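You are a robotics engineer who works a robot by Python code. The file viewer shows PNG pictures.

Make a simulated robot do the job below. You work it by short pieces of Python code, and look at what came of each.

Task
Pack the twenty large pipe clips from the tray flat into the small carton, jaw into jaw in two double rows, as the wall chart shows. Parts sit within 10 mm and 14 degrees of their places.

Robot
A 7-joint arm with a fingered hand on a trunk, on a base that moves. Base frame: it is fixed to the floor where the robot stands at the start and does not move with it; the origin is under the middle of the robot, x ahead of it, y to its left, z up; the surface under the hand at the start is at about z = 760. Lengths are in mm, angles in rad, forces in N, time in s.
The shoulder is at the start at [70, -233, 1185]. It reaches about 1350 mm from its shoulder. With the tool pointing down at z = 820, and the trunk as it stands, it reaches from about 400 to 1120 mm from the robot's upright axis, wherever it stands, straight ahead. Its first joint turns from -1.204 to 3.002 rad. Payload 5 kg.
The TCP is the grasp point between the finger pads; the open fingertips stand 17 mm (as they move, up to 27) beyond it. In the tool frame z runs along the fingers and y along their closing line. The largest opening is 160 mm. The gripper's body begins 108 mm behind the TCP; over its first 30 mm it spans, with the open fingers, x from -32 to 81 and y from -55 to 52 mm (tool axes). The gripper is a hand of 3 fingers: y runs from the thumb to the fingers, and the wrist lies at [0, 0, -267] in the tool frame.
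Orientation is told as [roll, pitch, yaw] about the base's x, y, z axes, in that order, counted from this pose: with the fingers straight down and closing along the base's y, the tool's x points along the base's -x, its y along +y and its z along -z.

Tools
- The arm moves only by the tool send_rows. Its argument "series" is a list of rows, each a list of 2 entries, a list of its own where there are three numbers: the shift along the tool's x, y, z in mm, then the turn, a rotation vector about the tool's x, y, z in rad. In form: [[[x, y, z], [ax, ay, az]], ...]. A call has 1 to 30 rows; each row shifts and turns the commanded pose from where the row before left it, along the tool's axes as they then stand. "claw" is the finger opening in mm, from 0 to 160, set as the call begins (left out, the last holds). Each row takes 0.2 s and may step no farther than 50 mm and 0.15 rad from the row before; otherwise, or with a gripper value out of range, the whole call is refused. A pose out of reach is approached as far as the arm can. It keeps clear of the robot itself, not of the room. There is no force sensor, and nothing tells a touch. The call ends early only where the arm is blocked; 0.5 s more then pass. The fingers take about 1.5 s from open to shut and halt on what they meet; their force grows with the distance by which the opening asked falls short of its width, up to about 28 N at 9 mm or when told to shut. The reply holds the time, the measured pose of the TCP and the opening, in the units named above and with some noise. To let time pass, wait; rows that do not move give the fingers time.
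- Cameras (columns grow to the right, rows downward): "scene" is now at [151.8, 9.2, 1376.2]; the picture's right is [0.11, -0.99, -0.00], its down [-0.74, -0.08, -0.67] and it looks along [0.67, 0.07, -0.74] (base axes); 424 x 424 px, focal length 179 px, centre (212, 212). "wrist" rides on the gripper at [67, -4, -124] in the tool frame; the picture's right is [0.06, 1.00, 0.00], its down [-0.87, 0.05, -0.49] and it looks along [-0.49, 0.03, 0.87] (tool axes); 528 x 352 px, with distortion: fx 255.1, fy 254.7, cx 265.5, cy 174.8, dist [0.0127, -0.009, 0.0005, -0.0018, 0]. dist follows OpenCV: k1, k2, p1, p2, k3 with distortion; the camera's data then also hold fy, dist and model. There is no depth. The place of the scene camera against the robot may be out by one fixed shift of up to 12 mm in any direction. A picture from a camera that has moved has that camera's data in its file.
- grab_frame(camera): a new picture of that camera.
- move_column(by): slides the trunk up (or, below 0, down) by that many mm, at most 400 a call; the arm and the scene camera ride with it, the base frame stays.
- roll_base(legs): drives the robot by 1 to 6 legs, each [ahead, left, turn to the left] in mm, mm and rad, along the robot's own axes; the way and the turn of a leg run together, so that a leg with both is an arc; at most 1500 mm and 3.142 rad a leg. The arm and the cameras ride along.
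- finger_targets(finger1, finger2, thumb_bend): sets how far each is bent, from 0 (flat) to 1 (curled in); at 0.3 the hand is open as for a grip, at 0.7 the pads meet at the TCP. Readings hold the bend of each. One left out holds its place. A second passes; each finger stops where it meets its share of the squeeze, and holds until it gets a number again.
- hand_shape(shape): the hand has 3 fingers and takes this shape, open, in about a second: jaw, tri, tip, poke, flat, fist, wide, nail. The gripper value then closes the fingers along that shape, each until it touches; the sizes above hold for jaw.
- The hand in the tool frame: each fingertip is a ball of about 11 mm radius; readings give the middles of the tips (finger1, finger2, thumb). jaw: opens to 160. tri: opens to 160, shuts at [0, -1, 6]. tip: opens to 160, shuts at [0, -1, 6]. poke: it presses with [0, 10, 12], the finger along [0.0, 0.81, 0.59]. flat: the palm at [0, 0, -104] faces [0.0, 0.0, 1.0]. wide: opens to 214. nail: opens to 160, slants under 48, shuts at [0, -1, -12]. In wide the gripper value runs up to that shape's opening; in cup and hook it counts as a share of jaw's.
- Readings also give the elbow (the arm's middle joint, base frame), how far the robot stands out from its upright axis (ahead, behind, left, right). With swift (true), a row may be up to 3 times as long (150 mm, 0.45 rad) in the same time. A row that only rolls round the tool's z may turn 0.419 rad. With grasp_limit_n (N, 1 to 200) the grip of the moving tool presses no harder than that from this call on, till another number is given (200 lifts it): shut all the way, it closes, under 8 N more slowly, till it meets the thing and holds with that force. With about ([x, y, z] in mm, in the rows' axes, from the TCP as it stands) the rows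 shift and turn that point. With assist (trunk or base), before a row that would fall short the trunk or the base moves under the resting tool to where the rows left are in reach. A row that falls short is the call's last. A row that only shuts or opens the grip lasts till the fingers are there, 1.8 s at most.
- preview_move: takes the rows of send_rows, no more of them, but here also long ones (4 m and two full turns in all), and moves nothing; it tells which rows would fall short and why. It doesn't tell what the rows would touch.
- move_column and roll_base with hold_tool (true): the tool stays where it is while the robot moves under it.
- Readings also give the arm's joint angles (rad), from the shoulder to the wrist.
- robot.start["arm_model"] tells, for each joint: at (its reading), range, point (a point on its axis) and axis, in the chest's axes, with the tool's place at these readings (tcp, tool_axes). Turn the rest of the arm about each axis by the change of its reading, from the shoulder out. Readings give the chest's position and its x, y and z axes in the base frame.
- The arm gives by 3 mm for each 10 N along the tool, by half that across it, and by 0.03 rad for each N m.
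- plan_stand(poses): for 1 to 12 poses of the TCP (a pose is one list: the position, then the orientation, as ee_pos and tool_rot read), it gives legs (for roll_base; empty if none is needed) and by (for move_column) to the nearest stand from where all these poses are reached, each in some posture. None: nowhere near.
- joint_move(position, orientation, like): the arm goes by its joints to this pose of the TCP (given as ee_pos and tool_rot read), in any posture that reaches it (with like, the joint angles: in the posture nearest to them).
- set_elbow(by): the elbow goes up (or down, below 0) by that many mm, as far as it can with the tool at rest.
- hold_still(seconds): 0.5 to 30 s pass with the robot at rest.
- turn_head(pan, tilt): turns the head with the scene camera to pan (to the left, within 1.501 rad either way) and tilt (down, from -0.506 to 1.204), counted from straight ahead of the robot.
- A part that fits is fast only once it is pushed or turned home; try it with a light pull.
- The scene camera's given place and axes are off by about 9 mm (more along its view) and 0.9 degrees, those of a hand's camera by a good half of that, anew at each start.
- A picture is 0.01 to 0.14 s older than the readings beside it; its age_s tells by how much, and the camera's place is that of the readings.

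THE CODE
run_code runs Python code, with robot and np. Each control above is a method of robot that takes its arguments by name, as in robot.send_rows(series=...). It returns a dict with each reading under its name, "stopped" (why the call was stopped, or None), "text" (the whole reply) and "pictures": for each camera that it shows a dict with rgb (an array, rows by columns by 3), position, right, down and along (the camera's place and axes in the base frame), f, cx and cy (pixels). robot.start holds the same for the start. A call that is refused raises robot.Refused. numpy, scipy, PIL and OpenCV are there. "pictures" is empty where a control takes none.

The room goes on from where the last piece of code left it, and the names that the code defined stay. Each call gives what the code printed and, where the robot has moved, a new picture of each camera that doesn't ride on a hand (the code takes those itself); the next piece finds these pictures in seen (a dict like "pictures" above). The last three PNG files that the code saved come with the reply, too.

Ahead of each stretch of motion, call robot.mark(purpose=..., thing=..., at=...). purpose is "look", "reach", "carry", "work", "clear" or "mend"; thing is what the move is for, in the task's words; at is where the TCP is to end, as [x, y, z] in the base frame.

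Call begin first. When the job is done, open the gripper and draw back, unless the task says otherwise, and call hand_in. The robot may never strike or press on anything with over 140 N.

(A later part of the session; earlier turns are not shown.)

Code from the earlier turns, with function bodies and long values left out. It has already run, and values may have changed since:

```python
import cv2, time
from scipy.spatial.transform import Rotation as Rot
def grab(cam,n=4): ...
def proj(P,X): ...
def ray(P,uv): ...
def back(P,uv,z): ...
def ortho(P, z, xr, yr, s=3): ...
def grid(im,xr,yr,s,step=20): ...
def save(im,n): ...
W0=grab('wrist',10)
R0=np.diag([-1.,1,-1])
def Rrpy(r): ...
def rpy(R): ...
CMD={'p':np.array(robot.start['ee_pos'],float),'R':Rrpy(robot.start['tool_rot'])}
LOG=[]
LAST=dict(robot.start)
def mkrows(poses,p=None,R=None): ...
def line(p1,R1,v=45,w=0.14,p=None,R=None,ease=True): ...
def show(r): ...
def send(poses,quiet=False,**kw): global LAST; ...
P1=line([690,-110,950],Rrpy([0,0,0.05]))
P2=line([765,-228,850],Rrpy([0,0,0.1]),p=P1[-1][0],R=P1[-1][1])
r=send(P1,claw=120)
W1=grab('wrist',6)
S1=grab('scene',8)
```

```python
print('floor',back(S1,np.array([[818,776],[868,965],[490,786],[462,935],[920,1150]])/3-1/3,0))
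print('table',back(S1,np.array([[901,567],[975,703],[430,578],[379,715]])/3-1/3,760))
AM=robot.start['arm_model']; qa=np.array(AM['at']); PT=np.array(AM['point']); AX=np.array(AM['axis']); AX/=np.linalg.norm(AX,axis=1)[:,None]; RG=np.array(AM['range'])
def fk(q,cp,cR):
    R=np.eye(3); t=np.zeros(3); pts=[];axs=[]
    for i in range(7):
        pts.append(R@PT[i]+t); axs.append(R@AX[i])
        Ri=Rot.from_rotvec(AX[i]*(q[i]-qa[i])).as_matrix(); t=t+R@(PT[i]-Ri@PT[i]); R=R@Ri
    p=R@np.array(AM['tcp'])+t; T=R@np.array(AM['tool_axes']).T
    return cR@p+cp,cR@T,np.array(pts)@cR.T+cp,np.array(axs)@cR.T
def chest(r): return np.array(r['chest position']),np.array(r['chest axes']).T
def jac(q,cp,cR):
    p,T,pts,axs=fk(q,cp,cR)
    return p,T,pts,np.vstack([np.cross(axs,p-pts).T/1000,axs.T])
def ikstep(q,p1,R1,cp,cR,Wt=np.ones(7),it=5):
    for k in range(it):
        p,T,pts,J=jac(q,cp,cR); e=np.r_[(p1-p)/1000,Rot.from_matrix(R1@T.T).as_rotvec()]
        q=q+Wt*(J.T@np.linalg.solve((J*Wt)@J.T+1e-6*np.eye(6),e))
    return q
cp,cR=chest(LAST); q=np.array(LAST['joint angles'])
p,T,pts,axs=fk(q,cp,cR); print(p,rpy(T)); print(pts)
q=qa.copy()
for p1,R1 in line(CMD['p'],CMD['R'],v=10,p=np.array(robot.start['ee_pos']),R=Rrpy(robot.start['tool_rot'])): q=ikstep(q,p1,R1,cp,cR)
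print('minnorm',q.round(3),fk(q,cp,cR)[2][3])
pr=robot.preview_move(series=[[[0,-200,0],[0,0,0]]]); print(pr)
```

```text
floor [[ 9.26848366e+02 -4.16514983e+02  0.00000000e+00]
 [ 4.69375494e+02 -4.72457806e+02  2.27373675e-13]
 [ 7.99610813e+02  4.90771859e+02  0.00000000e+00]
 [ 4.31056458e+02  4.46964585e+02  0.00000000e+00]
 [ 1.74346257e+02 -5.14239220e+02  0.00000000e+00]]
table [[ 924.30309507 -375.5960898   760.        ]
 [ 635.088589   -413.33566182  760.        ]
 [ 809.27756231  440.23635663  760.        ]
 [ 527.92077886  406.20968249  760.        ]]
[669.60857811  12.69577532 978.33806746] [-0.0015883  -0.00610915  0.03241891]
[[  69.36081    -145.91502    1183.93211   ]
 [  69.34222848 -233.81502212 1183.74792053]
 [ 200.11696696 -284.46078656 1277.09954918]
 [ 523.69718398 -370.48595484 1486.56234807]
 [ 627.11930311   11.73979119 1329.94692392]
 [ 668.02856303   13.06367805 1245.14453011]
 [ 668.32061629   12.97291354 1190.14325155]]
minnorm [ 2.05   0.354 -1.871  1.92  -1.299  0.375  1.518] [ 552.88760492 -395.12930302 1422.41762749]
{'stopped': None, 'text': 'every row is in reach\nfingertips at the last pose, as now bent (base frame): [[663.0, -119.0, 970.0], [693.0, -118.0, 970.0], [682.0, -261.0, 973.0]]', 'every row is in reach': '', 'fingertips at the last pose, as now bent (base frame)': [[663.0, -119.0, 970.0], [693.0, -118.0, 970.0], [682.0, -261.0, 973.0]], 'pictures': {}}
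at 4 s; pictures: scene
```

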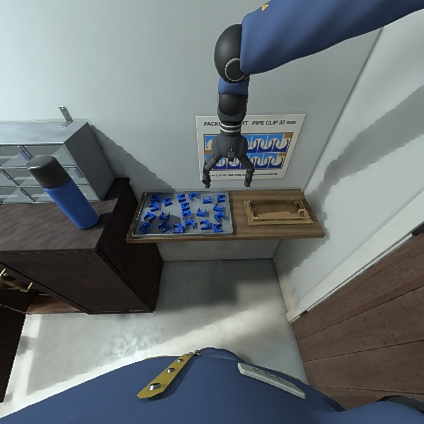

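```python
print('cab floor',back(S1,np.array([[265,938],[78,938],[0,1215]])/3-1/3,0))
for z in (850,900,950): print('cab top',z,back(S1,np.array([[287,750],[385,535],[262,668]])/3-1/3,z).round())
def wallclear(p): # distance to the side wall
    a=np.array([927,-416.]); b=np.array([174,-514.]); d=(a-b)/np.linalg.norm(a-b); return (p[:2]-b)@np.array([-d[1],d[0]])
def chestpose(x,y,h,z): return np.array([x,y,z])+Rot.from_euler('z',h).apply([5,-1.5,0]),Rot.from_euler('z',h).as_matrix()
def solve(q,p1,R1,cp,cR):
    p,T,_,_=fk(q,cp,cR)
    for a,b in line(p1,R1,v=40,w=.15,p=p,R=T): q=ikstep(q,a,b,cp,cR,it=2)
    return ikstep(q,p1,R1,cp,cR,it=3)
def manifold(q0,p1,R1,cp,cR,step=.08):
    out=[]
    for sg in (1,-1):
        q=q0.copy(); nprev=None
        for k in range(30):
            p,T,pts,J=jac(q,cp,cR); n=np.linalg.svd(J)[2][-1]
            if nprev is None: n=n*sg*np.sign(n[4])
            elif n@nprev<0: n=-n
            nprev=n
            if np.all(q[:6]>RG[:6,0]+.03) and np.all(q[:6]<RG[:6,1]-.03): out.append((q.copy(),pts[3]))
            q=ikstep(q+n*step,p1,R1,cp,cR,it=2)
    return sorted(out,key=lambda a:a[0][4])
qn=np.array(LAST['joint angles'])
for b in [(0,0,0,1184),(0,200,0,1184),(0,300,0,1184),(0,300,-.3,1184),(-80,250,0,1184),(-80,250,0,1300),(0,300,0,1300),(50,350,0,1184)]:
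    cp,cR=chestpose(*b); print(b)
    for tg in [(710,-330,790),(790,-310,790),(700,-140,790),(590,330,780),(780,350,780),(600,30,780)]:
        q=solve(qn,np.array(tg,float),Rrpy([0,0,0]),cp,cR); m=manifold(q,np.array(tg,float),Rrpy([0,0,0]),cp,cR)
        if m: print('  ',tg,'clear',[int(wallclear(a[1])-90) for a in (m[0],m[len(m)//2],m[-1])],m[0][0].round(2),m[-1][0].round(2))
        else: print('  ',tg,None)
```

```text
cab floor [[ 3.76632576e+02  8.95951746e+02  0.00000000e+00]
 [ 3.30605214e+02  1.32475370e+03 -2.27373675e-13]
 [-8.39406125e+01  1.10974048e+03  0.00000000e+00]]
cab top 850 [[417. 430. 850.]
 [806. 487. 850.]
 [525. 526. 850.]]
cab top 900 [[392. 390. 900.]
 [744. 442. 900.]
 [490. 476. 900.]]
cab top 950 [[367. 350. 950.]
 [682. 396. 950.]
 [454. 427. 950.]]
(0, 0, 0, 1184)
   (710, -330, 790) clear [-264, -239, -192] [ 1.67  0.91 -1.79  1.89 -1.42  0.02  0.98] [ 2.13  0.7  -2.51  1.94 -0.92  0.21  1.1 ]
   (790, -310, 790) clear [-222, -194, -146] [ 1.66  0.79 -1.79  1.68 -1.41  0.05  0.89] [ 2.07  0.59 -2.5   1.74 -0.89  0.31  1.06]
   (700, -140, 790) clear [-155, -113, -33] [ 1.64  0.62 -1.75  1.92 -1.42  0.01  1.29] [ 2.13  0.36 -2.5   1.97 -0.74  0.24  1.46]
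   (590, 330, 780) clear [272, 313, 366] [ 1.61 -0.19 -1.71  1.54 -1.42  0.05  1.73] [ 2.07 -0.36 -2.22  1.64 -0.71  0.41  2.03]
   (780, 350, 780) clear [334, 347, 363] [ 1.59 -0.3  -1.75  0.94 -1.44  0.13  1.25] [ 1.82 -0.36 -2.17  1.08 -1.04  0.52  1.51]
   (600, 30, 780) clear [-24, 35, 185] [ 1.61  0.35 -1.72  2.03 -1.43 -0.03  1.67] [ 2.23 -0.04 -2.54  2.08 -0.46  0.21  1.9 ]
(0, 200, 0, 1184)
   (710, -330, 790) clear [-124, -113, -93] [ 1.71  1.14 -1.85  1.73 -1.42  0.04  0.59] [ 2.13  1.   -2.5   1.77 -1.09  0.21  0.69]
   (790, -310, 790) clear [-91, -75, -43] [ 1.65  1.   -1.78  1.53 -1.44  0.05  0.53] [ 2.08  0.83 -2.53  1.6  -1.    0.32  0.7 ]
   (700, -140, 790) clear [-73, -50, -4] [ 1.67  0.94 -1.8   1.91 -1.42  0.01  0.97] [ 2.14  0.73 -2.52  1.96 -0.92  0.19  1.09]
   (590, 330, 780) clear [273, 349, 498] [ 1.62  0.16 -1.73  1.92 -1.41 -0.    1.75] [ 2.27 -0.24 -2.52  1.99 -0.34  0.29  2.06]
   (780, 350, 780) clear [316, 366, 458] [ 1.62  0.08 -1.75  1.42 -1.4   0.08  1.33] [ 2.08 -0.18 -2.52  1.54 -0.53  0.52  1.76]
   (600, 30, 780) clear [-2, 38, 120] [ 1.63  0.73 -1.76  2.17 -1.42 -0.05  1.43] [ 2.15  0.45 -2.52  2.2  -0.75  0.09  1.53]
(0, 300, 0, 1184)
   (710, -330, 790) clear [-38, -30, -16] [ 1.7   1.21 -1.84  1.59 -1.43  0.05  0.38] [ 2.14  1.09 -2.5   1.64 -1.14  0.23  0.48]
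   (790, -310, 790) clear [-7, 4, 28] [ 1.68  1.05 -1.83  1.4  -1.42  0.08  0.34] [ 2.07  0.91 -2.53  1.47 -1.05  0.35  0.51]
   (700, -140, 790) clear [-9, 6, 33] [ 1.67  1.06 -1.8   1.85 -1.43  0.02  0.78] [ 2.13  0.9  -2.49  1.89 -1.04  0.18  0.88]
   (590, 330, 780) clear [273, 333, 483] [ 1.6   0.35 -1.72  2.05 -1.43 -0.03  1.7 ] [ 2.23 -0.04 -2.53  2.1  -0.46  0.2   1.91]
   (780, 350, 780) clear [320, 378, 469] [ 1.6   0.26 -1.72  1.55 -1.43  0.04  1.29] [ 2.09 -0.02 -2.53  1.66 -0.57  0.45  1.65]
   (600, 30, 780) clear [29, 59, 112] [ 1.63  0.92 -1.76  2.18 -1.43 -0.05  1.25] [ 2.15  0.69 -2.52  2.2  -0.88  0.07  1.32]
(0, 300, -0.3, 1184)
   (710, -330, 790) clear [-12, 6, 40] [ 1.64  0.77 -1.78  1.41 -1.42  0.08  0.33] [ 2.01  0.61 -2.5   1.5  -0.93  0.4   0.55]
   (790, -310, 790) clear [33, 52, 85] [ 1.64  0.61 -1.81  1.17 -1.41  0.13  0.27] [ 1.94  0.46 -2.49  1.29 -0.92  0.51  0.54]
   (700, -140, 790) clear [21, 57, 111] [ 1.66  0.65 -1.79  1.67 -1.4   0.06  0.72] [ 2.07  0.42 -2.51  1.74 -0.8   0.34  0.93]
   (590, 330, 780) clear [286, 369, 531] [ 1.63  0.02 -1.74  1.88 -1.4   0.01  1.55] [ 2.3  -0.36 -2.45  1.95 -0.31  0.32  1.89]
   (780, 350, 780) clear [361, 415, 507] [ 1.6  -0.12 -1.72  1.31 -1.43  0.07  1.13] [ 2.09 -0.36 -2.47  1.46 -0.5   0.58  1.63]
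   (600, 30, 780) clear [55, 108, 199] [ 1.63  0.54 -1.75  2.   -1.41 -0.02  1.15] [ 2.15  0.24 -2.52  2.05 -0.65  0.2   1.33]
(-80, 250, 0, 1184)
   (710, -330, 790) clear [-42, -31, -5] [ 1.67  1.04 -1.81  1.44 -1.43  0.07  0.4 ] [ 2.07  0.9  -2.52  1.51 -1.05  0.33  0.56]
   (790, -310, 790) clear [4, 17, 45] [ 1.66  0.88 -1.83  1.21 -1.42  0.12  0.33] [ 1.98  0.75 -2.5   1.31 -1.01  0.45  0.55]
   (700, -140, 790) clear [-1, 19, 60] [ 1.65  0.9  -1.78  1.67 -1.43  0.04  0.77] [ 2.08  0.72 -2.5   1.73 -0.95  0.29  0.93]
   (590, 330, 780) clear [284, 341, 476] [ 1.61  0.25 -1.72  1.81 -1.42  0.01  1.55] [ 2.19 -0.1  -2.53  1.89 -0.46  0.34  1.87]
   (780, 350, 780) clear [365, 406, 474] [ 1.61  0.1  -1.76  1.23 -1.41  0.1   1.13] [ 2.   -0.11 -2.51  1.38 -0.64  0.58  1.56]
   (600, 30, 780) clear [41, 75, 146] [ 1.61  0.77 -1.74  1.98 -1.43 -0.02  1.2 ] [ 2.13  0.52 -2.52  2.03 -0.8   0.18  1.34]
(-80, 250, 0, 1300)
   (710, -330, 790) clear [-35, -31, 0] [ 1.29  1.02 -1.45  1.35 -1.43 -0.12  0.32] [ 1.89  0.87 -2.52  1.45 -0.9   0.28  0.58]
   (790, -310, 790) clear [13, 18, 51] [ 1.33  0.86 -1.46  1.1  -1.44 -0.11  0.23] [ 1.81  0.72 -2.5   1.24 -0.88  0.4   0.58]
   (700, -140, 790) clear [4, 18, 69] [ 1.35  0.88 -1.56  1.58 -1.42 -0.14  0.69] [ 1.91  0.68 -2.52  1.66 -0.82  0.2   0.93]
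   (590, 330, 780) clear [287, 348, 454] [ 1.4   0.25 -1.7   1.71 -1.43 -0.18  1.46] [ 1.95 -0.07 -2.5   1.8  -0.57  0.19  1.78]
   (780, 350, 780) clear [374, 408, 479] [ 1.41  0.09 -1.65  1.12 -1.42 -0.1   1.03] [ 1.83 -0.12 -2.53  1.29 -0.64  0.49  1.53]
   (600, 30, 780) clear [47, 73, 150] [ 1.35  0.76 -1.62  1.89 -1.43 -0.21  1.11] [ 1.93  0.5  -2.53  1.95 -0.74  0.05  1.31]
(0, 300, 0, 1300)
   (710, -330, 790) clear [-31, -31, -11] [ 1.18  1.18 -1.35  1.5  -1.43 -0.13  0.3 ] [ 1.94  1.05 -2.5   1.58 -0.96  0.18  0.49]
   (790, -310, 790) clear [0, 3, 34] [ 1.29  1.03 -1.46  1.31 -1.42 -0.1   0.26] [ 1.89  0.89 -2.53  1.41 -0.89  0.3   0.53]
   (700, -140, 790) clear [-3, 4, 42] [ 1.3   1.05 -1.52  1.76 -1.42 -0.16  0.7 ] [ 1.95  0.86 -2.52  1.82 -0.89  0.09  0.87]
   (590, 330, 780) clear [276, 340, 459] [ 1.42  0.34 -1.76  1.96 -1.4  -0.21  1.61] [ 1.98 -0.01 -2.51  2.01 -0.57  0.04  1.84]
   (780, 350, 780) clear [327, 375, 461] [ 1.41  0.25 -1.67  1.46 -1.42 -0.14  1.2 ] [ 1.89 -0.02 -2.51  1.57 -0.62  0.32  1.59]
   (600, 30, 780) clear [35, 58, 117] [ 1.33  0.91 -1.64  2.08 -1.41 -0.25  1.15] [ 1.93  0.66 -2.53  2.11 -0.81 -0.09  1.28]
(50, 350, 0, 1184)
   (710, -330, 790) clear [-9, -5, 3] [ 1.78  1.31 -1.93  1.63 -1.42  0.05  0.32] [ 2.21  1.21 -2.53  1.66 -1.2   0.18  0.38]
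   (790, -310, 790) clear [12, 20, 36] [ 1.7   1.16 -1.85  1.46 -1.42  0.07  0.29] [ 2.1   1.04 -2.51  1.52 -1.12  0.29  0.41]
   (700, -140, 790) clear [7, 16, 34] [ 1.7   1.19 -1.83  1.93 -1.43  0.    0.73] [ 2.16  1.06 -2.48  1.95 -1.12  0.13  0.79]
   (590, 330, 780) clear [275, 334, 472] [ 1.65  0.43 -1.78  2.21 -1.39 -0.05  1.77] [ 2.22  0.06 -2.52  2.25 -0.52  0.09  1.9 ]
   (780, 350, 780) clear [306, 365, 452] [ 1.63  0.37 -1.76  1.75 -1.39  0.03  1.37] [ 2.11  0.09 -2.5   1.82 -0.62  0.34  1.64]
   (600, 30, 780) clear [35, 54, 94] [ 1.65  1.06 -1.79  2.28 -1.43 -0.07  1.22] [ 2.17  0.85 -2.52  2.3  -0.97  0.    1.26]
at 4 s; pictures: none, as the robot has not moved
```

```python
res=[]
t0=time.time()
for b in [(x,y,h,z) for (x,y) in [(0,400),(50,450),(0,500),(60,550),(-60,400),(40,350)] for h in (-.3,-.55,-.8) for z in (1184,)]:
    cp,cR=chestpose(*b); o=[]
    for tg in [(710,-330,790),(790,-310,790),(700,-140,790),(590,330,780),(780,350,780),(600,30,780)]:
        q=solve(qn,np.array(tg,float),Rrpy([0,0,0]),cp,cR); m=manifold(q,np.array(tg,float),Rrpy([0,0,0]),cp,cR,step=.12)
        if m: o.append('%d/%d q2 %.2f q4 %.2f q5 %.2f q7 %.1f'%(min(wallclear(a[1])-90 for a in m),max(wallclear(a[1])-90 for a in m),m[-1][0][1],m[-1][0][3],m[-1][0][4],m[-1][0][6]))
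        else: o.append(None)
    print(b,' | '.join(map(str,o)))
print(time.time()-t0)
```

```text
(0, 400, -0.3, 1184) 82/120 q2 0.66 q4 1.32 q5 -0.99 q7 0.3 | 130/165 q2 0.51 q4 1.10 q5 -0.98 q7 0.3 | 95/164 q2 0.54 q4 1.64 q5 -0.87 q7 0.7 | 294/526 q2 -0.18 q4 2.03 q5 -0.39 q7 1.7 | 378/536 q2 -0.24 q4 1.55 q5 -0.49 q7 1.5 | 107/199 q2 0.46 q4 2.02 q5 -0.81 q7 1.1
(0, 400, -0.55, 1184) 133/178 q2 0.28 q4 1.13 q5 -0.88 q7 0.4 | 215/228 q2 0.12 q4 0.84 q5 -0.95 q7 0.3 | 138/225 q2 0.19 q4 1.49 q5 -0.75 q7 0.8 | 317/519 q2 -0.36 q4 1.90 q5 -0.45 q7 1.6 | 423/479 q2 -0.36 q4 1.31 q5 -0.96 q7 1.2 | 140/282 q2 0.09 q4 1.88 q5 -0.61 q7 1.1
(0, 400, -0.8, 1184) 228/241 q2 -0.08 q4 0.84 q5 -0.93 q7 0.3 | None | 201/292 q2 -0.15 q4 1.30 q5 -0.65 q7 0.8 | 348/384 q2 -0.36 q4 1.72 q5 -1.11 q7 1.3 | None | 185/371 q2 -0.25 q4 1.74 q5 -0.41 q7 1.2
(50, 450, -0.3, 1184) 105/139 q2 0.75 q4 1.35 q5 -1.00 q7 0.3 | 142/177 q2 0.60 q4 1.16 q5 -0.98 q7 0.3 | 112/163 q2 0.68 q4 1.70 q5 -0.95 q7 0.6 | 288/529 q2 -0.11 q4 2.16 q5 -0.40 q7 1.7 | 358/535 q2 -0.15 q4 1.71 q5 -0.48 q7 1.5 | 118/201 q2 0.58 q4 2.10 q5 -0.83 q7 1.0
(50, 450, -0.55, 1184) 149/193 q2 0.37 q4 1.18 q5 -0.88 q7 0.3 | 208/233 q2 0.23 q4 0.93 q5 -0.95 q7 0.3 | 150/234 q2 0.29 q4 1.56 q5 -0.75 q7 0.7 | 308/581 q2 -0.36 q4 2.04 q5 -0.28 q7 1.7 | 399/545 q2 -0.37 q4 1.55 q5 -0.54 q7 1.4 | 149/264 q2 0.24 q4 1.97 q5 -0.70 q7 1.0
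(50, 450, -0.8, 1184) 227/250 q2 0.02 q4 0.91 q5 -0.92 q7 0.2 | None | 206/300 q2 -0.05 q4 1.39 q5 -0.65 q7 0.7 | 336/470 q2 -0.37 q4 1.90 q5 -0.69 q7 1.4 | None | 192/354 q2 -0.11 q4 1.83 q5 -0.50 q7 1.1
(0, 500, -0.3, 1184) 187/212 q2 0.67 q4 1.07 q5 -1.04 q7 0.1 | 253/264 q2 0.49 q4 0.82 q5 -1.03 q7 0.1 | 182/232 q2 0.63 q4 1.51 q5 -0.94 q7 0.5 | 316/492 q2 0.05 q4 2.07 q5 -0.56 q7 1.5 | 401/550 q2 -0.08 q4 1.60 q5 -0.56 q7 1.4 | 174/241 q2 0.62 q4 1.94 q5 -0.89 q7 0.9
(0, 500, -0.55, 1184) 259/270 q2 0.28 q4 0.82 q5 -1.01 q7 0.1 | None | 225/291 q2 0.26 q4 1.34 q5 -0.82 q7 0.6 | 343/604 q2 -0.32 q4 1.94 q5 -0.28 q7 1.6 | 450/585 q2 -0.35 q4 1.42 q5 -0.54 q7 1.3 | 209/320 q2 0.23 q4 1.81 q5 -0.69 q7 0.9
(0, 500, -0.8, 1184) None | None | 295/350 q2 -0.07 q4 1.13 q5 -0.80 q7 0.5 | 379/507 q2 -0.34 q4 1.79 q5 -0.68 q7 1.3 | None | 257/387 q2 -0.09 q4 1.66 q5 -0.57 q7 0.9
(60, 550, -0.3, 1184) 206/229 q2 0.77 q4 1.12 q5 -1.05 q7 0.1 | 251/269 q2 0.61 q4 0.91 q5 -1.03 q7 0.1 | 198/234 q2 0.78 q4 1.57 q5 -1.02 q7 0.4 | 309/485 q2 0.15 q4 2.21 q5 -0.58 q7 1.5 | 380/520 q2 0.06 q4 1.76 q5 -0.64 q7 1.3 | 191/247 q2 0.76 q4 2.03 q5 -0.92 q7 0.8
(60, 550, -0.55, 1184) 260/279 q2 0.39 q4 0.90 q5 -1.00 q7 0.1 | 341/374 q2 0.18 q4 0.49 q5 -1.13 q7 -0.1 | 234/299 q2 0.37 q4 1.43 q5 -0.82 q7 0.5 | 333/574 q2 -0.18 q4 2.08 q5 -0.37 q7 1.5 | 421/598 q2 -0.28 q4 1.62 q5 -0.45 q7 1.4 | 220/307 q2 0.39 q4 1.90 q5 -0.77 q7 0.8
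(60, 550, -0.8, 1184) None | None | 293/354 q2 0.04 q4 1.23 q5 -0.79 q7 0.5 | 367/578 q2 -0.35 q4 1.96 q5 -0.42 q7 1.4 | 474/524 q2 -0.36 q4 1.39 q5 -1.00 q7 1.0 | 265/392 q2 0.02 q4 1.76 q5 -0.57 q7 0.9
(-60, 400, -0.3, 1184) 124/160 q2 0.55 q4 1.13 q5 -0.98 q7 0.3 | 203/215 q2 0.38 q4 0.83 q5 -1.04 q7 0.2 | 132/201 q2 0.45 q4 1.48 q5 -0.86 q7 0.7 | 316/536 q2 -0.20 q4 1.90 q5 -0.39 q7 1.7 | 422/544 q2 -0.25 q4 1.37 q5 -0.58 q7 1.4 | 136/248 q2 0.35 q4 1.88 q5 -0.72 q7 1.1
(-60, 400, -0.55, 1184) 200/220 q2 0.17 q4 0.88 q5 -0.95 q7 0.3 | None | 185/263 q2 0.10 q4 1.31 q5 -0.75 q7 0.7 | 346/510 q2 -0.35 q4 1.75 q5 -0.54 q7 1.5 | None | 174/311 q2 0.03 q4 1.74 q5 -0.61 q7 1.1
(-60, 400, -0.8, 1184) None | None | 263/322 q2 -0.23 q4 1.08 q5 -0.73 q7 0.7 | 384/384 q2 -0.37 q4 1.50 q5 -1.39 q7 1.1 | None | 225/396 q2 -0.31 q4 1.59 q5 -0.41 q7 1.1
(40, 350, -0.3, 1184) 12/60 q2 0.69 q4 1.52 q5 -0.94 q7 0.5 | 49/100 q2 0.55 q4 1.34 q5 -0.92 q7 0.5 | 35/105 q2 0.56 q4 1.79 q5 -0.88 q7 0.8 | 283/573 q2 -0.35 q4 2.08 q5 -0.22 q7 1.9 | 344/530 q2 -0.31 q4 1.63 q5 -0.40 q7 1.7 | 61/177 q2 0.39 q4 2.13 q5 -0.74 q7 1.2
(40, 350, -0.55, 1184) 53/117 q2 0.32 q4 1.36 q5 -0.82 q7 0.5 | 105/152 q2 0.20 q4 1.13 q5 -0.89 q7 0.5 | 73/183 q2 0.17 q4 1.65 q5 -0.68 q7 0.9 | 298/472 q2 -0.37 q4 1.95 q5 -0.54 q7 1.7 | 385/427 q2 -0.36 q4 1.39 q5 -1.04 q7 1.2 | 94/265 q2 0.02 q4 2.00 q5 -0.53 q7 1.3
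(40, 350, -0.8, 1184) 118/174 q2 -0.01 q4 1.15 q5 -0.79 q7 0.5 | 206/222 q2 -0.16 q4 0.86 q5 -0.87 q7 0.4 | 127/249 q2 -0.15 q4 1.49 q5 -0.58 q7 0.9 | 323/323 q2 -0.37 q4 1.76 q5 -1.36 q7 1.3 | None | 135/356 q2 -0.30 q4 1.87 q5 -0.33 q7 1.3
20.883220672607422
at 4 s; pictures: none, as the robot has not moved
```

```python
robot.mark(purpose='mend',thing='stand clear of the side wall, to reach the small carton',at=[647,220,976])
r=robot.roll_base(legs=[[-58,410,-0.3]]); print(r['text']); LAST=r
CMD['p']=np.array(r['ee_pos'],float); CMD['R']=Rrpy(r['tool_rot'])
W2=grab('wrist',6); W2['r']={k:v for k,v in r.items() if k!='pictures'}
save(cv2.resize(W2['rgb'][::-1,::-1],None,fx=3,fy=3,interpolation=cv2.INTER_CUBIC),'a.png')
```

```text
time: 6.7
ee_pos: [651.1, 216.6, 975.8]
tool_rot: [-0.002, -0.002, -0.269]
finger_gap: 119.6
shape: nail
bend: [0.4, 0.4, 0.4]
fingertips: [[15.3, 69.2, 7.1], [-15.5, 70.4, 7.7], [-0.1, -71.9, 4.6]]
joint angles: [2.19, 0.304, -2.049, 1.948, -1.103, 0.443, 1.574]
elbow: [391.9, -100.2, 1490.1]
trunk travel left (down, up): [-575.0, 365.0]
robot x, y, heading: [4.0, 406.6, -0.303]
stands out: [726.0, 280.0, 280.0, 459.0]
chest position: [8.5, 403.0, 1184.3]
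chest axes: [[0.955, -0.2966, -0.0044], [0.2966, 0.955, 0.002], [0.0036, -0.0032, 1.0]]
head pan, tilt: [0.108, 0.827]
at 7 s; pictures: scene, a.png
```

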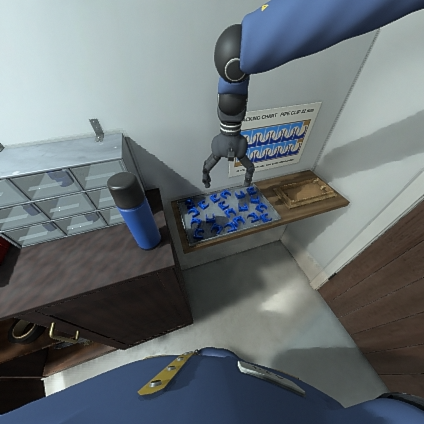

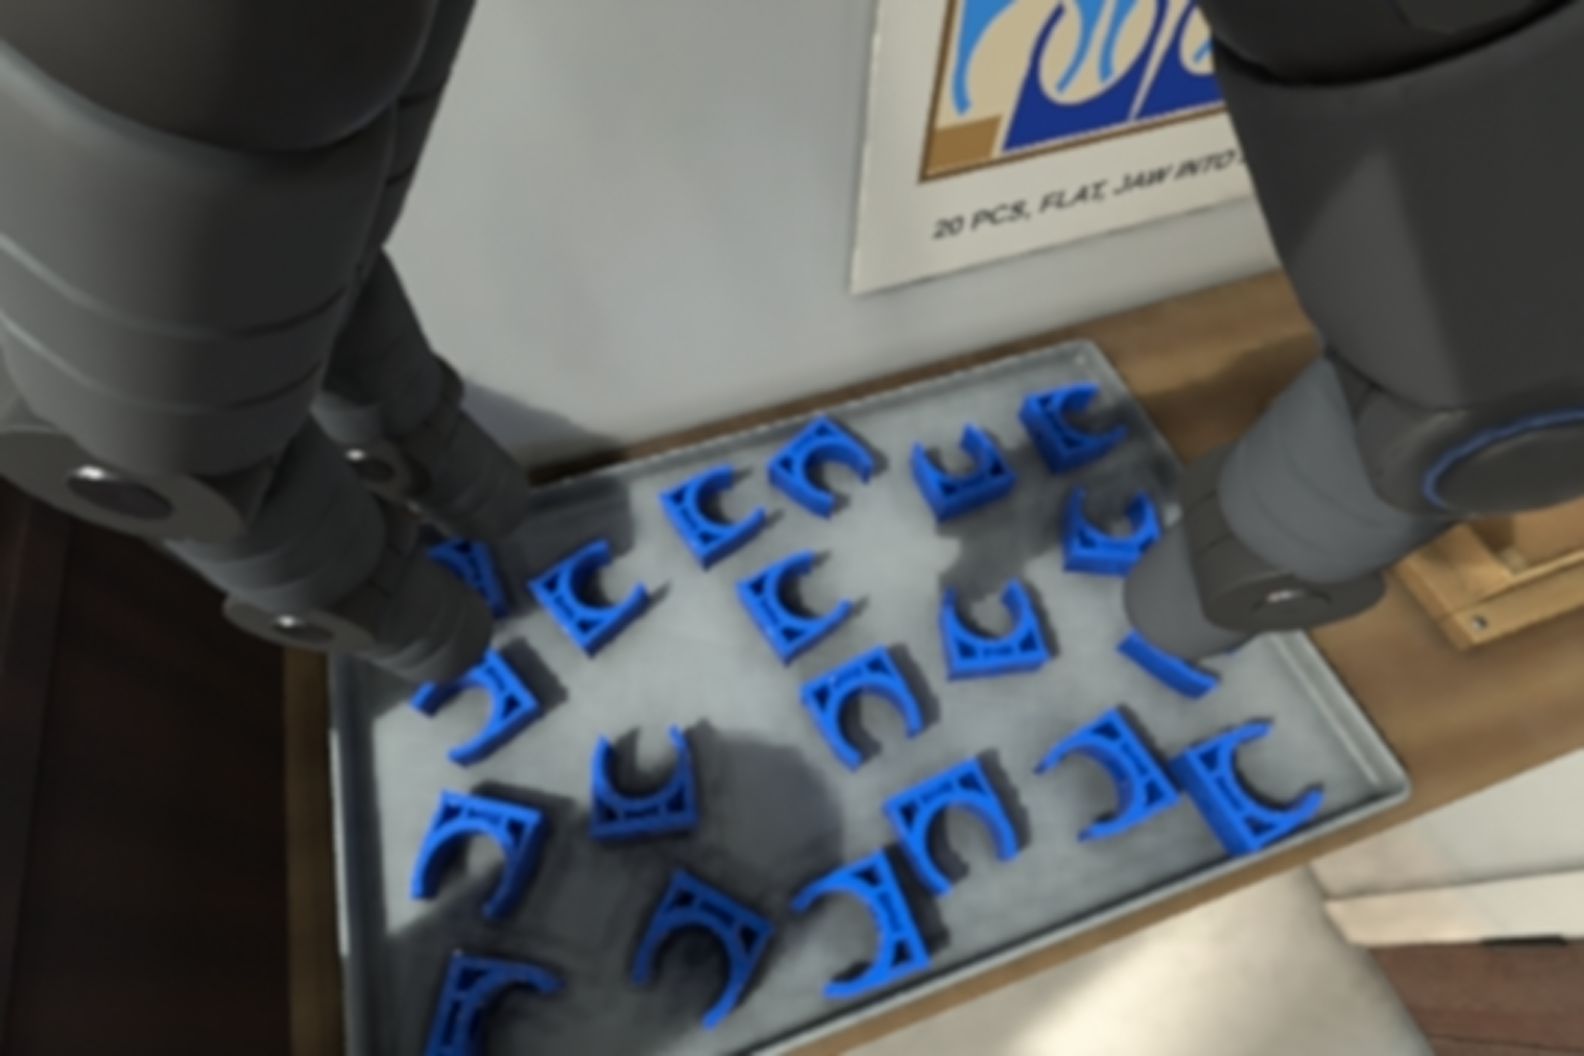

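```python
def wshot(n=6):
    W=grab('wrist',n); W['r']={k:v for k,v in LAST.items() if k!='pictures'}; W['cmd']=(CMD['p'].copy(),CMD['R'].copy()); return W
def big(W,k=3): return cv2.resize(W['rgb'][::-1,::-1],None,fx=k,fy=k,interpolation=cv2.INTER_CUBIC)
def send(poses,quiet=False,**kw):
    global LAST
    r=robot.send_rows(series=mkrows(poses),**kw)
    CMD['p'],CMD['R']=poses[-1][0].copy(),poses[-1][1].copy(); LAST=r; LOG.append((dict(CMD),{k:v for k,v in r.items() if k!='pictures'}))
    if r['stopped'] or not quiet:
        show(r); print('   err',(np.array(r['ee_pos'])-CMD['p']).round(1),Rot.from_matrix(Rrpy(r['tool_rot'])@CMD['R'].T).as_rotvec().round(3),'elbow clear',int(wallclear(np.array(r['elbow']))-90),'chest z',r['chest position'][2])
    if r['stopped']:
        CMD['p']=np.array(r['ee_pos'],float); CMD['R']=Rrpy(r['tool_rot']); raise RuntimeError(r['stopped'])
    return r
robot.mark(purpose='look',thing='small carton',at=[765,-228,850])
r=send(line([735,-120,915],Rrpy([0,0,0.05])),claw=48)
W3=wshot(); save(big(W3),'a.png')
```

```text
{'stopped': None, 'time': 9.0, 'ee_pos': [734.5, -120.4, 915.4], 'tool_rot': [0.0, -0.001, 0.05], 'finger_gap': 47.9, 'bend': [0.62, 0.62, 0.46], 'fingertips': [[14.4, 34.0, -11.8], [-15.5, 33.8, -12.3], [-0.4, -35.7, -13.0]], 'joint angles': [2.096, 0.576, -2.272, 1.587, -1.168, 0.421, 0.593]}
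   err [-0.5 -0.4  0.4] [ 0.    -0.001  0.   ] elbow clear 168 chest z 1183.8
at 9 s; pictures: scene, a.png
```

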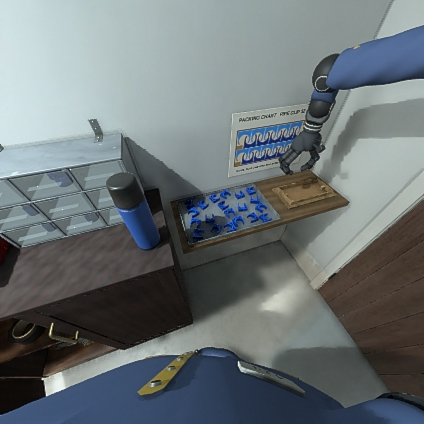

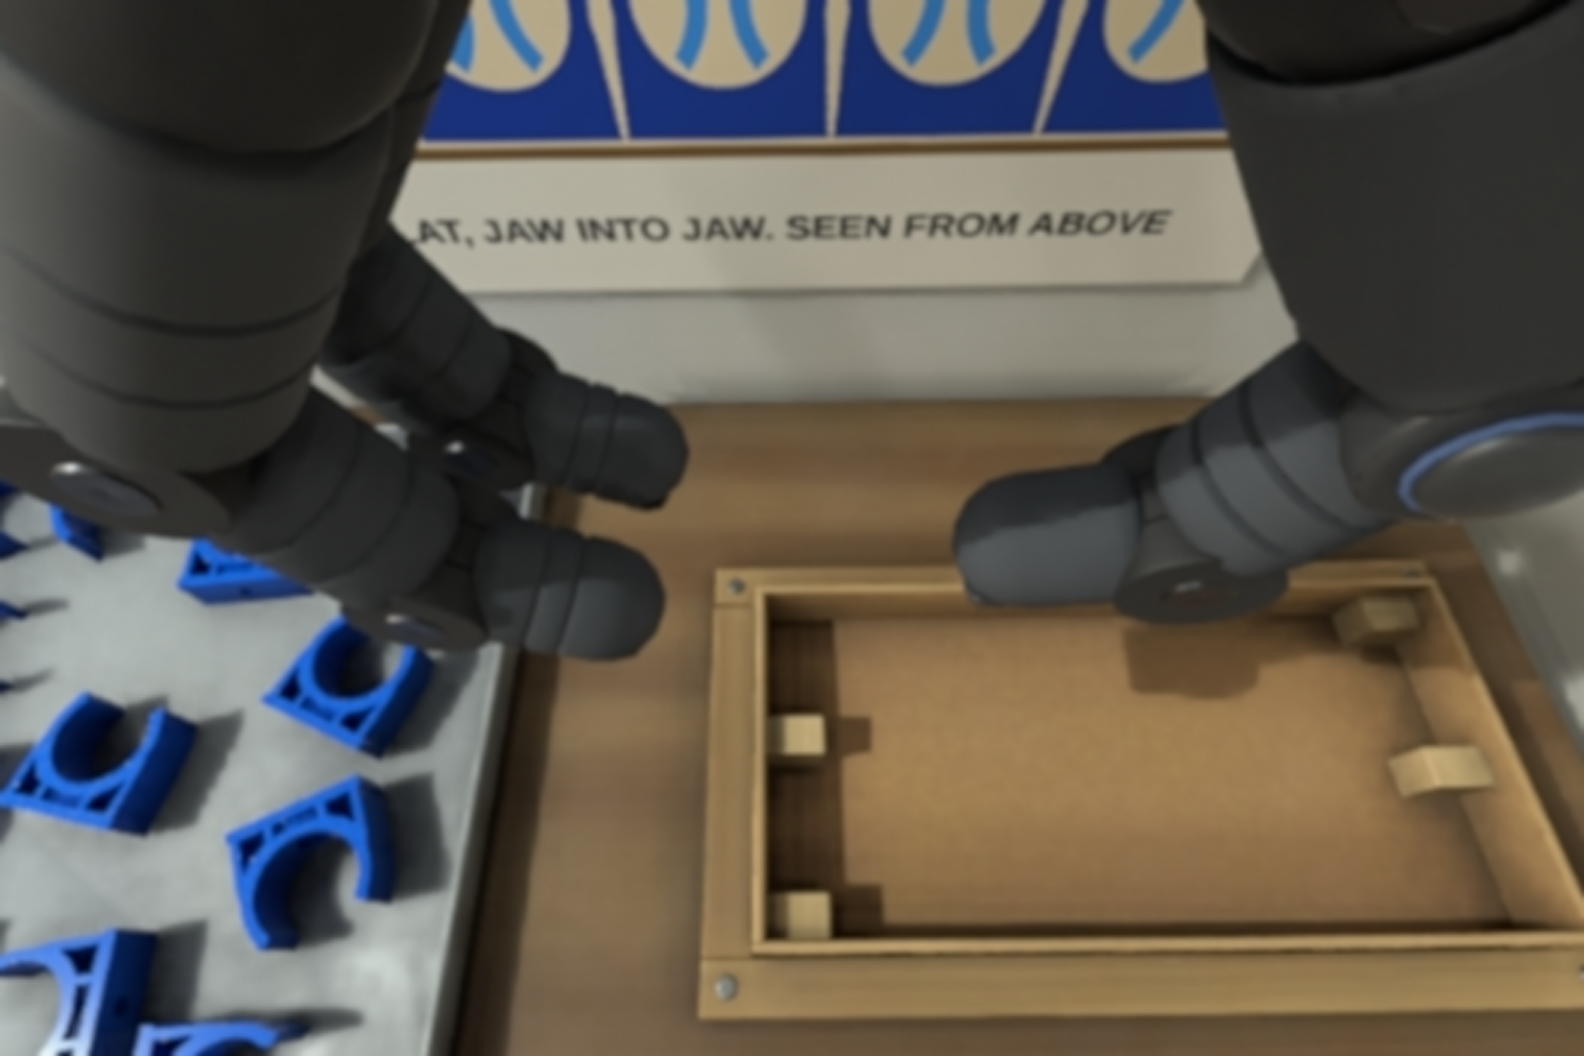

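```python
r=send(line([775,-225,850],Rrpy([0,0,0.11])),claw=20)
W4=wshot(8); save(big(W4),'a.png')
S4=grab('scene',8); save(cv2.resize(S4['rgb'][90:230,250:380]*1.3,None,fx=7,fy=7,interpolation=cv2.INTER_CUBIC),'b.png')
```

```text
{'stopped': None, 'time': 11.1, 'ee_pos': [773.9, -224.8, 851.6], 'tool_rot': [0.002, 0.0, 0.106], 'finger_gap': 19.1, 'bend': [0.71, 0.71, 0.56], 'fingertips': [[15.3, 20.0, -12.1], [-14.8, 20.3, -12.6], [0.0, -22.3, -12.8]], 'joint angles': [1.941, 0.592, -2.239, 1.316, -1.201, 0.403, 0.291]}
   err [-1.1  0.2  1.6] [ 0.002  0.    -0.004] elbow clear 150 chest z 1182.8
at 11 s; pictures: scene, a.png, b.png
```

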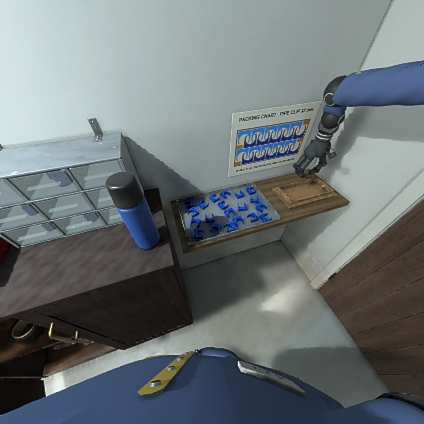

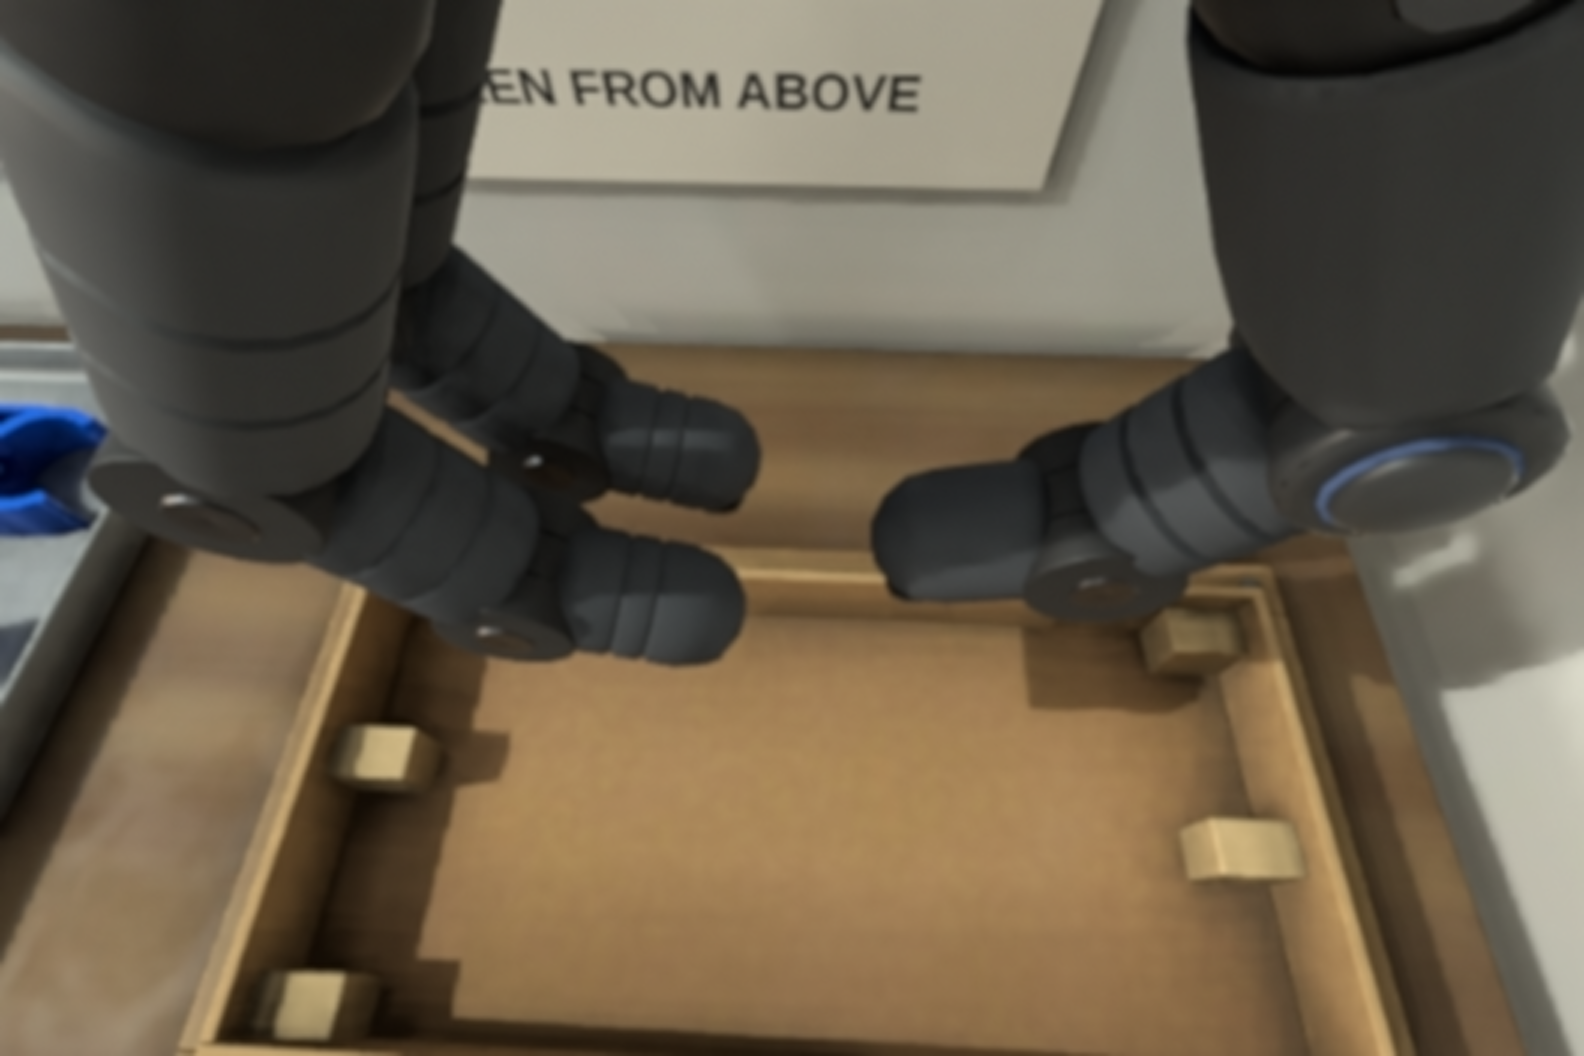

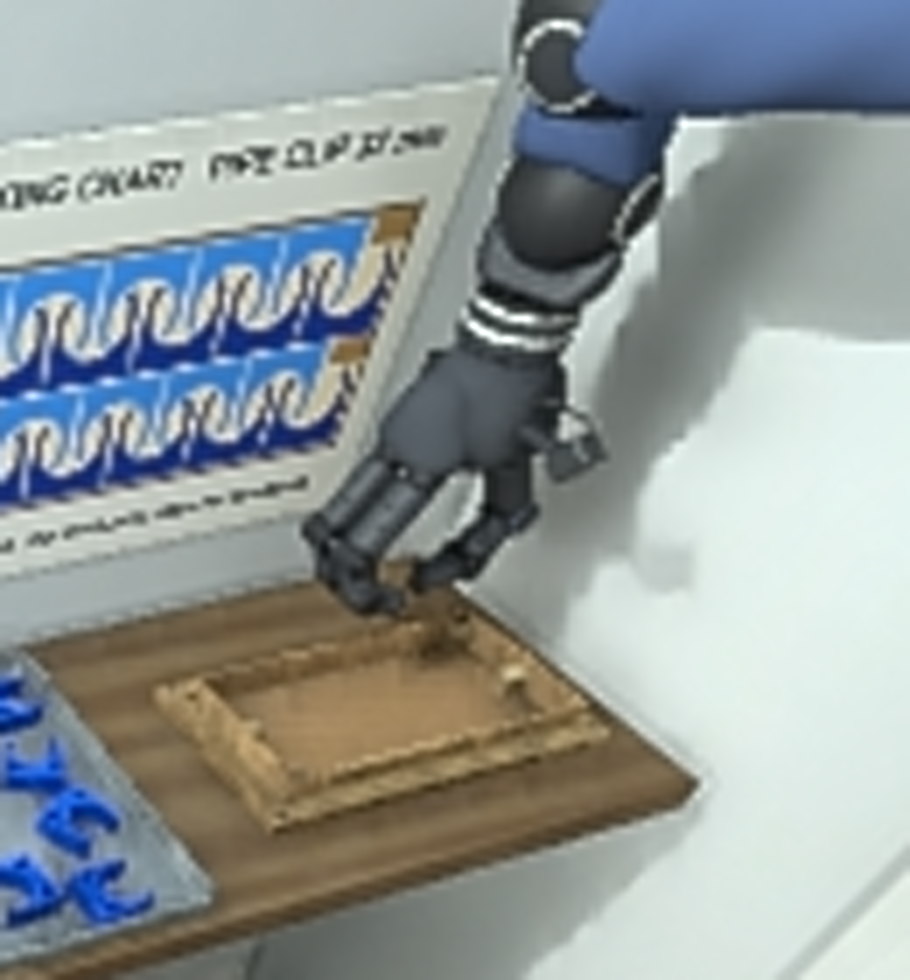

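```python
def unbig(XY,k=3): XY=np.asarray(XY,float); return np.stack([527-((XY[...,0]+.5)/k-.5),351-((XY[...,1]+.5)/k-.5)],-1)
def tobig(uv,k=3): uv=np.asarray(uv,float); return np.stack([(527-uv[...,0]+.5)*k-.5,(351-uv[...,1]+.5)*k-.5],-1)
def tri(obs):
    A=np.zeros((3,3));b=np.zeros(3)
    for P,uv in obs:
        d=ray(P,uv); d/=np.linalg.norm(d); M=np.eye(3)-np.outer(d,d); A+=M; b+=M@P['position']
    X=np.linalg.solve(A,b); return X,[np.round(proj(P,X)-uv,1) for P,uv in obs]
for nm,o in {'screw FR':[(W3,(1411,573)),(W4,(1247,582))],'screw NL':[(W3,(726,987)),(W1,(1080,849)),(W2,(1479,622))],'screw FL':[(W3,(736,586)),(W1,(1021,552))],
 'blk2 top NR':[(W3,(824,755)),(W4,(402,781)),(W1,(1126,679))],'blk2 top FR':[(W3,(824,715)),(W4,(417,726))],'blk3 top NL':[(W3,(1441,788)),(W4,(1230,877))],'blk3 bot NL':[(W3,(1402,795)),(W4,(1192,881))],
 'wall FR in':[(W3,(1424,590)),(W4,(1256,599))],'wall NL in':[(W3,(766,939)),(W4,(218,1042)),(W1,(1122,810))],
 'chart BR':[(W3,(1243,281)),(W4,(1042,190))],'chart BL':[(W1,(558,326)),(W2,(853,293))]}.items():
    print(nm,*tri([(P,unbig(x)) for P,x in o]))
for W in (W0,W1,W2,W3,W4):
    if 'r' in W:
        R=Rrpy(W['r']['tool_rot']); print(R.T@(W['position']-W['r']['ee_pos']),R.T@W['along'],R.T@W['right'])
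def crop(W,box,k=8,g=1.):
    x0,y0,x1,y1=[int(v/3) for v in box]; return cv2.resize(W['rgb'][::-1,::-1][y0:y1,x0:x1]*g,None,fx=k,fy=k,interpolation=cv2.INTER_CUBIC)
im=big(W4)*2.0; R=Rrpy(W4['r']['tool_rot'])
for f in W4['r']['fingertips']:
    c=np.array(W4['r']['ee_pos'])+R@f; d=c-W4['position']; D=np.linalg.norm(d); d/=D; a=np.cross(d,[1,0,0]); a/=np.linalg.norm(a); b=np.cross(d,a)
    for t in np.linspace(0,6.28,50):
        q=tobig(proj(W4,c+11*(a*np.cos(t)+b*np.sin(t)))); cv2.circle(im,(int(q[0]),int(q[1])),1,(255,0,0),-1)
save(cv2.resize(im[330:720,480:1200],None,fx=2,fy=2),'a.png')
```

```text
screw FR [ 821.44520983 -347.3003443   777.44972328] [array([-0. ,  0.2]), array([ 0. , -0.4])]
screw NL [ 657.14620188 -109.85314048  767.61604752] [array([-0.1, -1.7]), array([-0.1, -0.9]), array([1.2, 1.5])]
screw FL [791.6602695  -93.64102607 769.53428311] [array([0. , 0.2]), array([-0. , -0.2])]
blk2 top NR [ 728.55385669 -132.74859109  778.4722143 ] [array([0.3, 0.2]), array([-0.1, -0.8]), array([-0.1,  0.3])]
blk2 top FR [ 741.87125467 -131.79752185  780.5093867 ] [array([0.1, 0.5]), array([ 0.1, -0.7])]
blk3 top NL [ 740.83609585 -333.73117956  778.13301327] [array([0.3, 0.4]), array([-0.3, -0.7])]
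blk3 bot NL [ 741.06717922 -331.7854077   762.98552836] [array([0.2, 0.2]), array([-0.2, -0.4])]
wall FR in [ 812.58807834 -345.91287447  782.6673652 ] [array([-0.,  1.]), array([ 0.1, -1.3])]
wall NL in [ 671.857684   -120.63178837  786.79412621] [array([ 0. , -0.3]), array([ 0.1, -1. ]), array([0.3, 0.7])]
chart BR [ 909.79361072 -273.89725204  831.7161121 ] [array([ 0.2, -0.3]), array([-0.2,  0.3])]
chart BL [864.84977898 140.24801542 824.63004081] [array([-0. , -0.6]), array([0.1, 0.6])]
[  67.1717847    -3.83344816 -125.29830811] [-0.48945911  0.03103418  0.8714417 ] [ 6.27987413e-02  9.98026100e-01 -2.86418816e-04]
[  68.35180447   -1.62958413 -124.13394089] [-0.4903488   0.03149359  0.87102119] [ 6.32101223e-02  9.97993220e-01 -5.22403368e-04]
[  68.14593569   -3.69254334 -123.96820791] [-0.49162604  0.03162498  0.87029206] [ 0.06088553  0.99819058 -0.00186089]
[  67.77503824   -1.5904137  -124.60343003] [-0.48917002  0.02967812  0.8716611 ] [6.19411633e-02 9.98156269e-01 7.96312801e-04]
at 11 s; pictures: a.png
```

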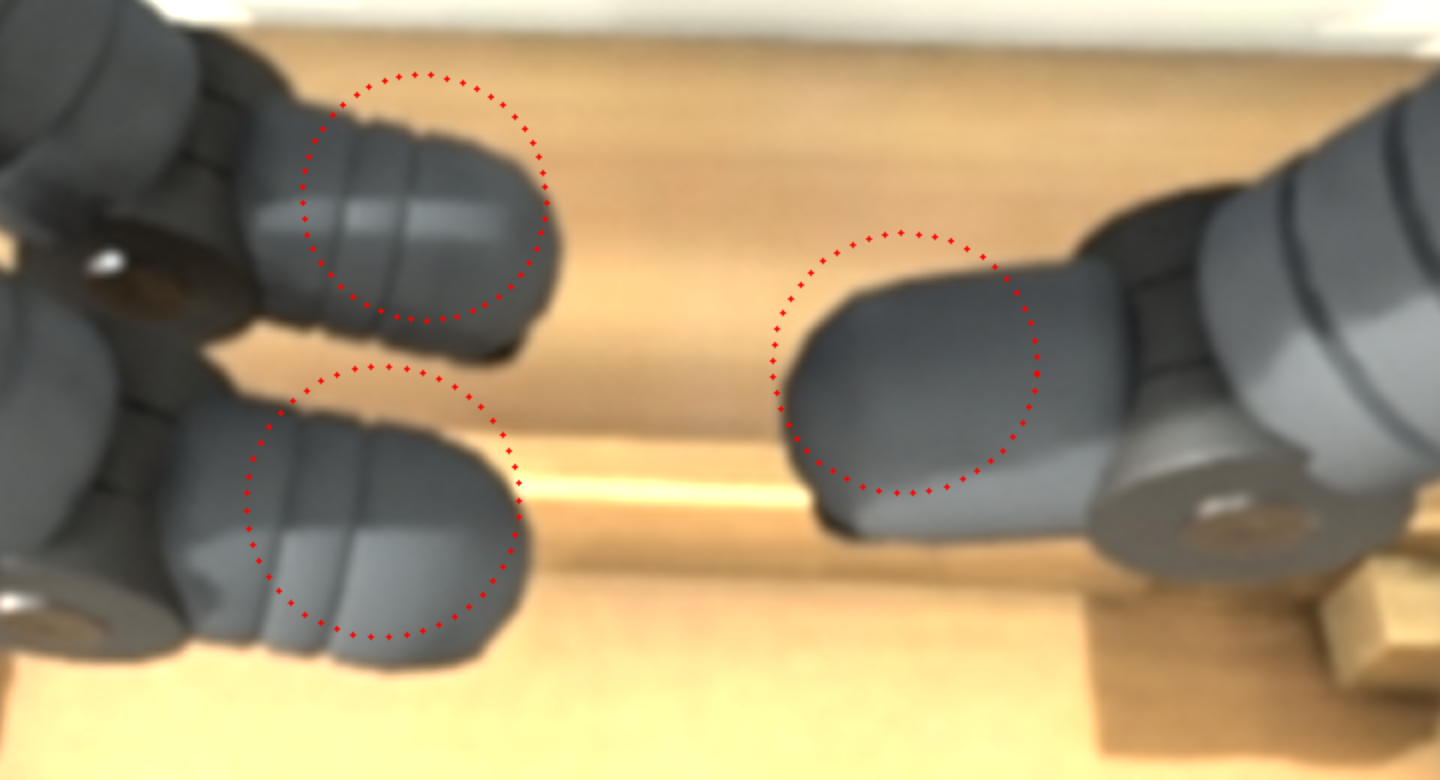

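```python
for i in range(3):
    P=robot.grab_frame(camera='wrist')['pictures']['wrist']; print(P['position'],P['along'],P['right'])
for i in range(4):
    r=robot.hold_still(seconds=0.5); P=robot.grab_frame(camera='wrist')['pictures']['wrist']; R=Rrpy(r['tool_rot'])
    print(r['time'],r['ee_pos'],r['tool_rot'],r['chest position'],P['position'],(R.T@(P['position']-r['ee_pos'])).round(1),P['along'],r['fingertips'])
print(W4['position'],CMD['p'])
W4b=wshot(8)
a=cv2.cvtColor(W4['rgb'],cv2.COLOR_RGB2GRAY)[10:120,120:400]; b=cv2.cvtColor(W4b['rgb'],cv2.COLOR_RGB2GRAY)[10:120,120:400]
print(cv2.phaseCorrelate(a,b))
```

```text
[ 706.7 -233.8  976.2] [ 0.4831  0.083  -0.8716] [-0.1672  0.986   0.0012]
[ 706.7 -233.8  976.2] [ 0.4831  0.083  -0.8716] [-0.1672  0.986   0.0012]
[ 706.7 -233.8  976.2] [ 0.4831  0.083  -0.8716] [-0.1672  0.986   0.0012]
11.6 [773.6, -225.0, 851.6] [0.002, 0.0, 0.106] [9.0, 400.4, 1182.7] [ 706.5 -234.1  976.2] [  67.7   -1.7 -124.6] [ 0.4827  0.0832 -0.8718] [[15.3, 20.0, -12.1], [-14.8, 20.3, -12.6], [0.0, -22.3, -12.8]]
12.1 [773.7, -225.0, 851.6] [0.002, 0.0, 0.106] [9.0, 400.4, 1182.7] [ 706.5 -234.1  976.2] [  67.8   -1.7 -124.6] [ 0.4827  0.0832 -0.8719] [[15.3, 20.0, -12.1], [-14.8, 20.3, -12.6], [0.0, -22.3, -12.8]]
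12.6 [773.6, -225.0, 851.6] [0.002, 0.0, 0.106] [9.0, 400.5, 1182.7] [ 706.5 -234.1  976.1] [  67.7   -1.7 -124.5] [ 0.4827  0.0832 -0.8719] [[15.3, 20.0, -12.1], [-14.8, 20.3, -12.6], [0.0, -22.3, -12.8]]
13.1 [773.6, -225.0, 851.6] [0.002, 0.0, 0.106] [9.0, 400.4, 1182.7] [ 706.5 -234.1  976.1] [  67.7   -1.7 -124.5] [ 0.4827  0.0832 -0.8719] [[15.3, 20.0, -12.1], [-14.8, 20.3, -12.6], [0.0, -22.3, -12.8]]
[ 706.7 -233.8  976.2] [ 775. -225.  850.]
((0.08844812107801658, 0.2806821311138279), 0.9880855825212267)
at 13 s; pictures: scene
```

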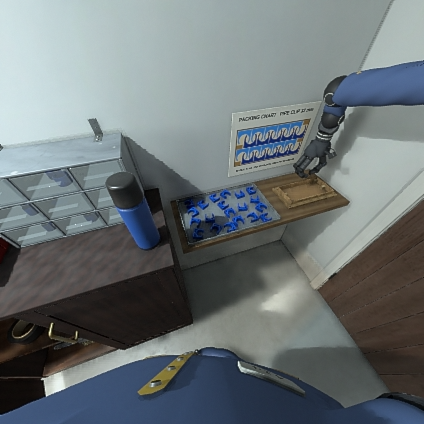

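```python
th=np.radians(6.2); tW=np.array([np.sin(th),-np.cos(th),0]); pW=np.array([864.85,140.25,0])
def chartrect(P,u0,u1,z0,z1,s):
    us=u0+(np.arange(int((u1-u0)*s))+.5)/s; zs=z1-(np.arange(int((z1-z0)*s))+.5)/s
    U,Z=np.meshgrid(us,zs); X=pW+U[...,None]*tW+Z[...,None]*np.array([0,0,1.])
    uv=proj(P,X).astype(np.float32); return cv2.remap(P['rgb'],uv[...,0],uv[...,1],cv2.INTER_CUBIC)
save(chartrect(W1,20,280,860,990,6),'a.png'); save(chartrect(W3,130,390,860,990,6),'b.png')
for W in (W1,W2):
    cp,cR=chest(W['r']); print(cR.T@(np.array(W['r']['ee_pos'])-cp),cR.T@(W['position']-cp))
```

```text
[ 670.14872   11.96483 -204.88149] [602.23697   6.40732 -80.04565]
[ 669.88664   12.16616 -205.59016] [600.821     8.82976 -81.88364]
at 13 s; pictures: a.png, b.png
```

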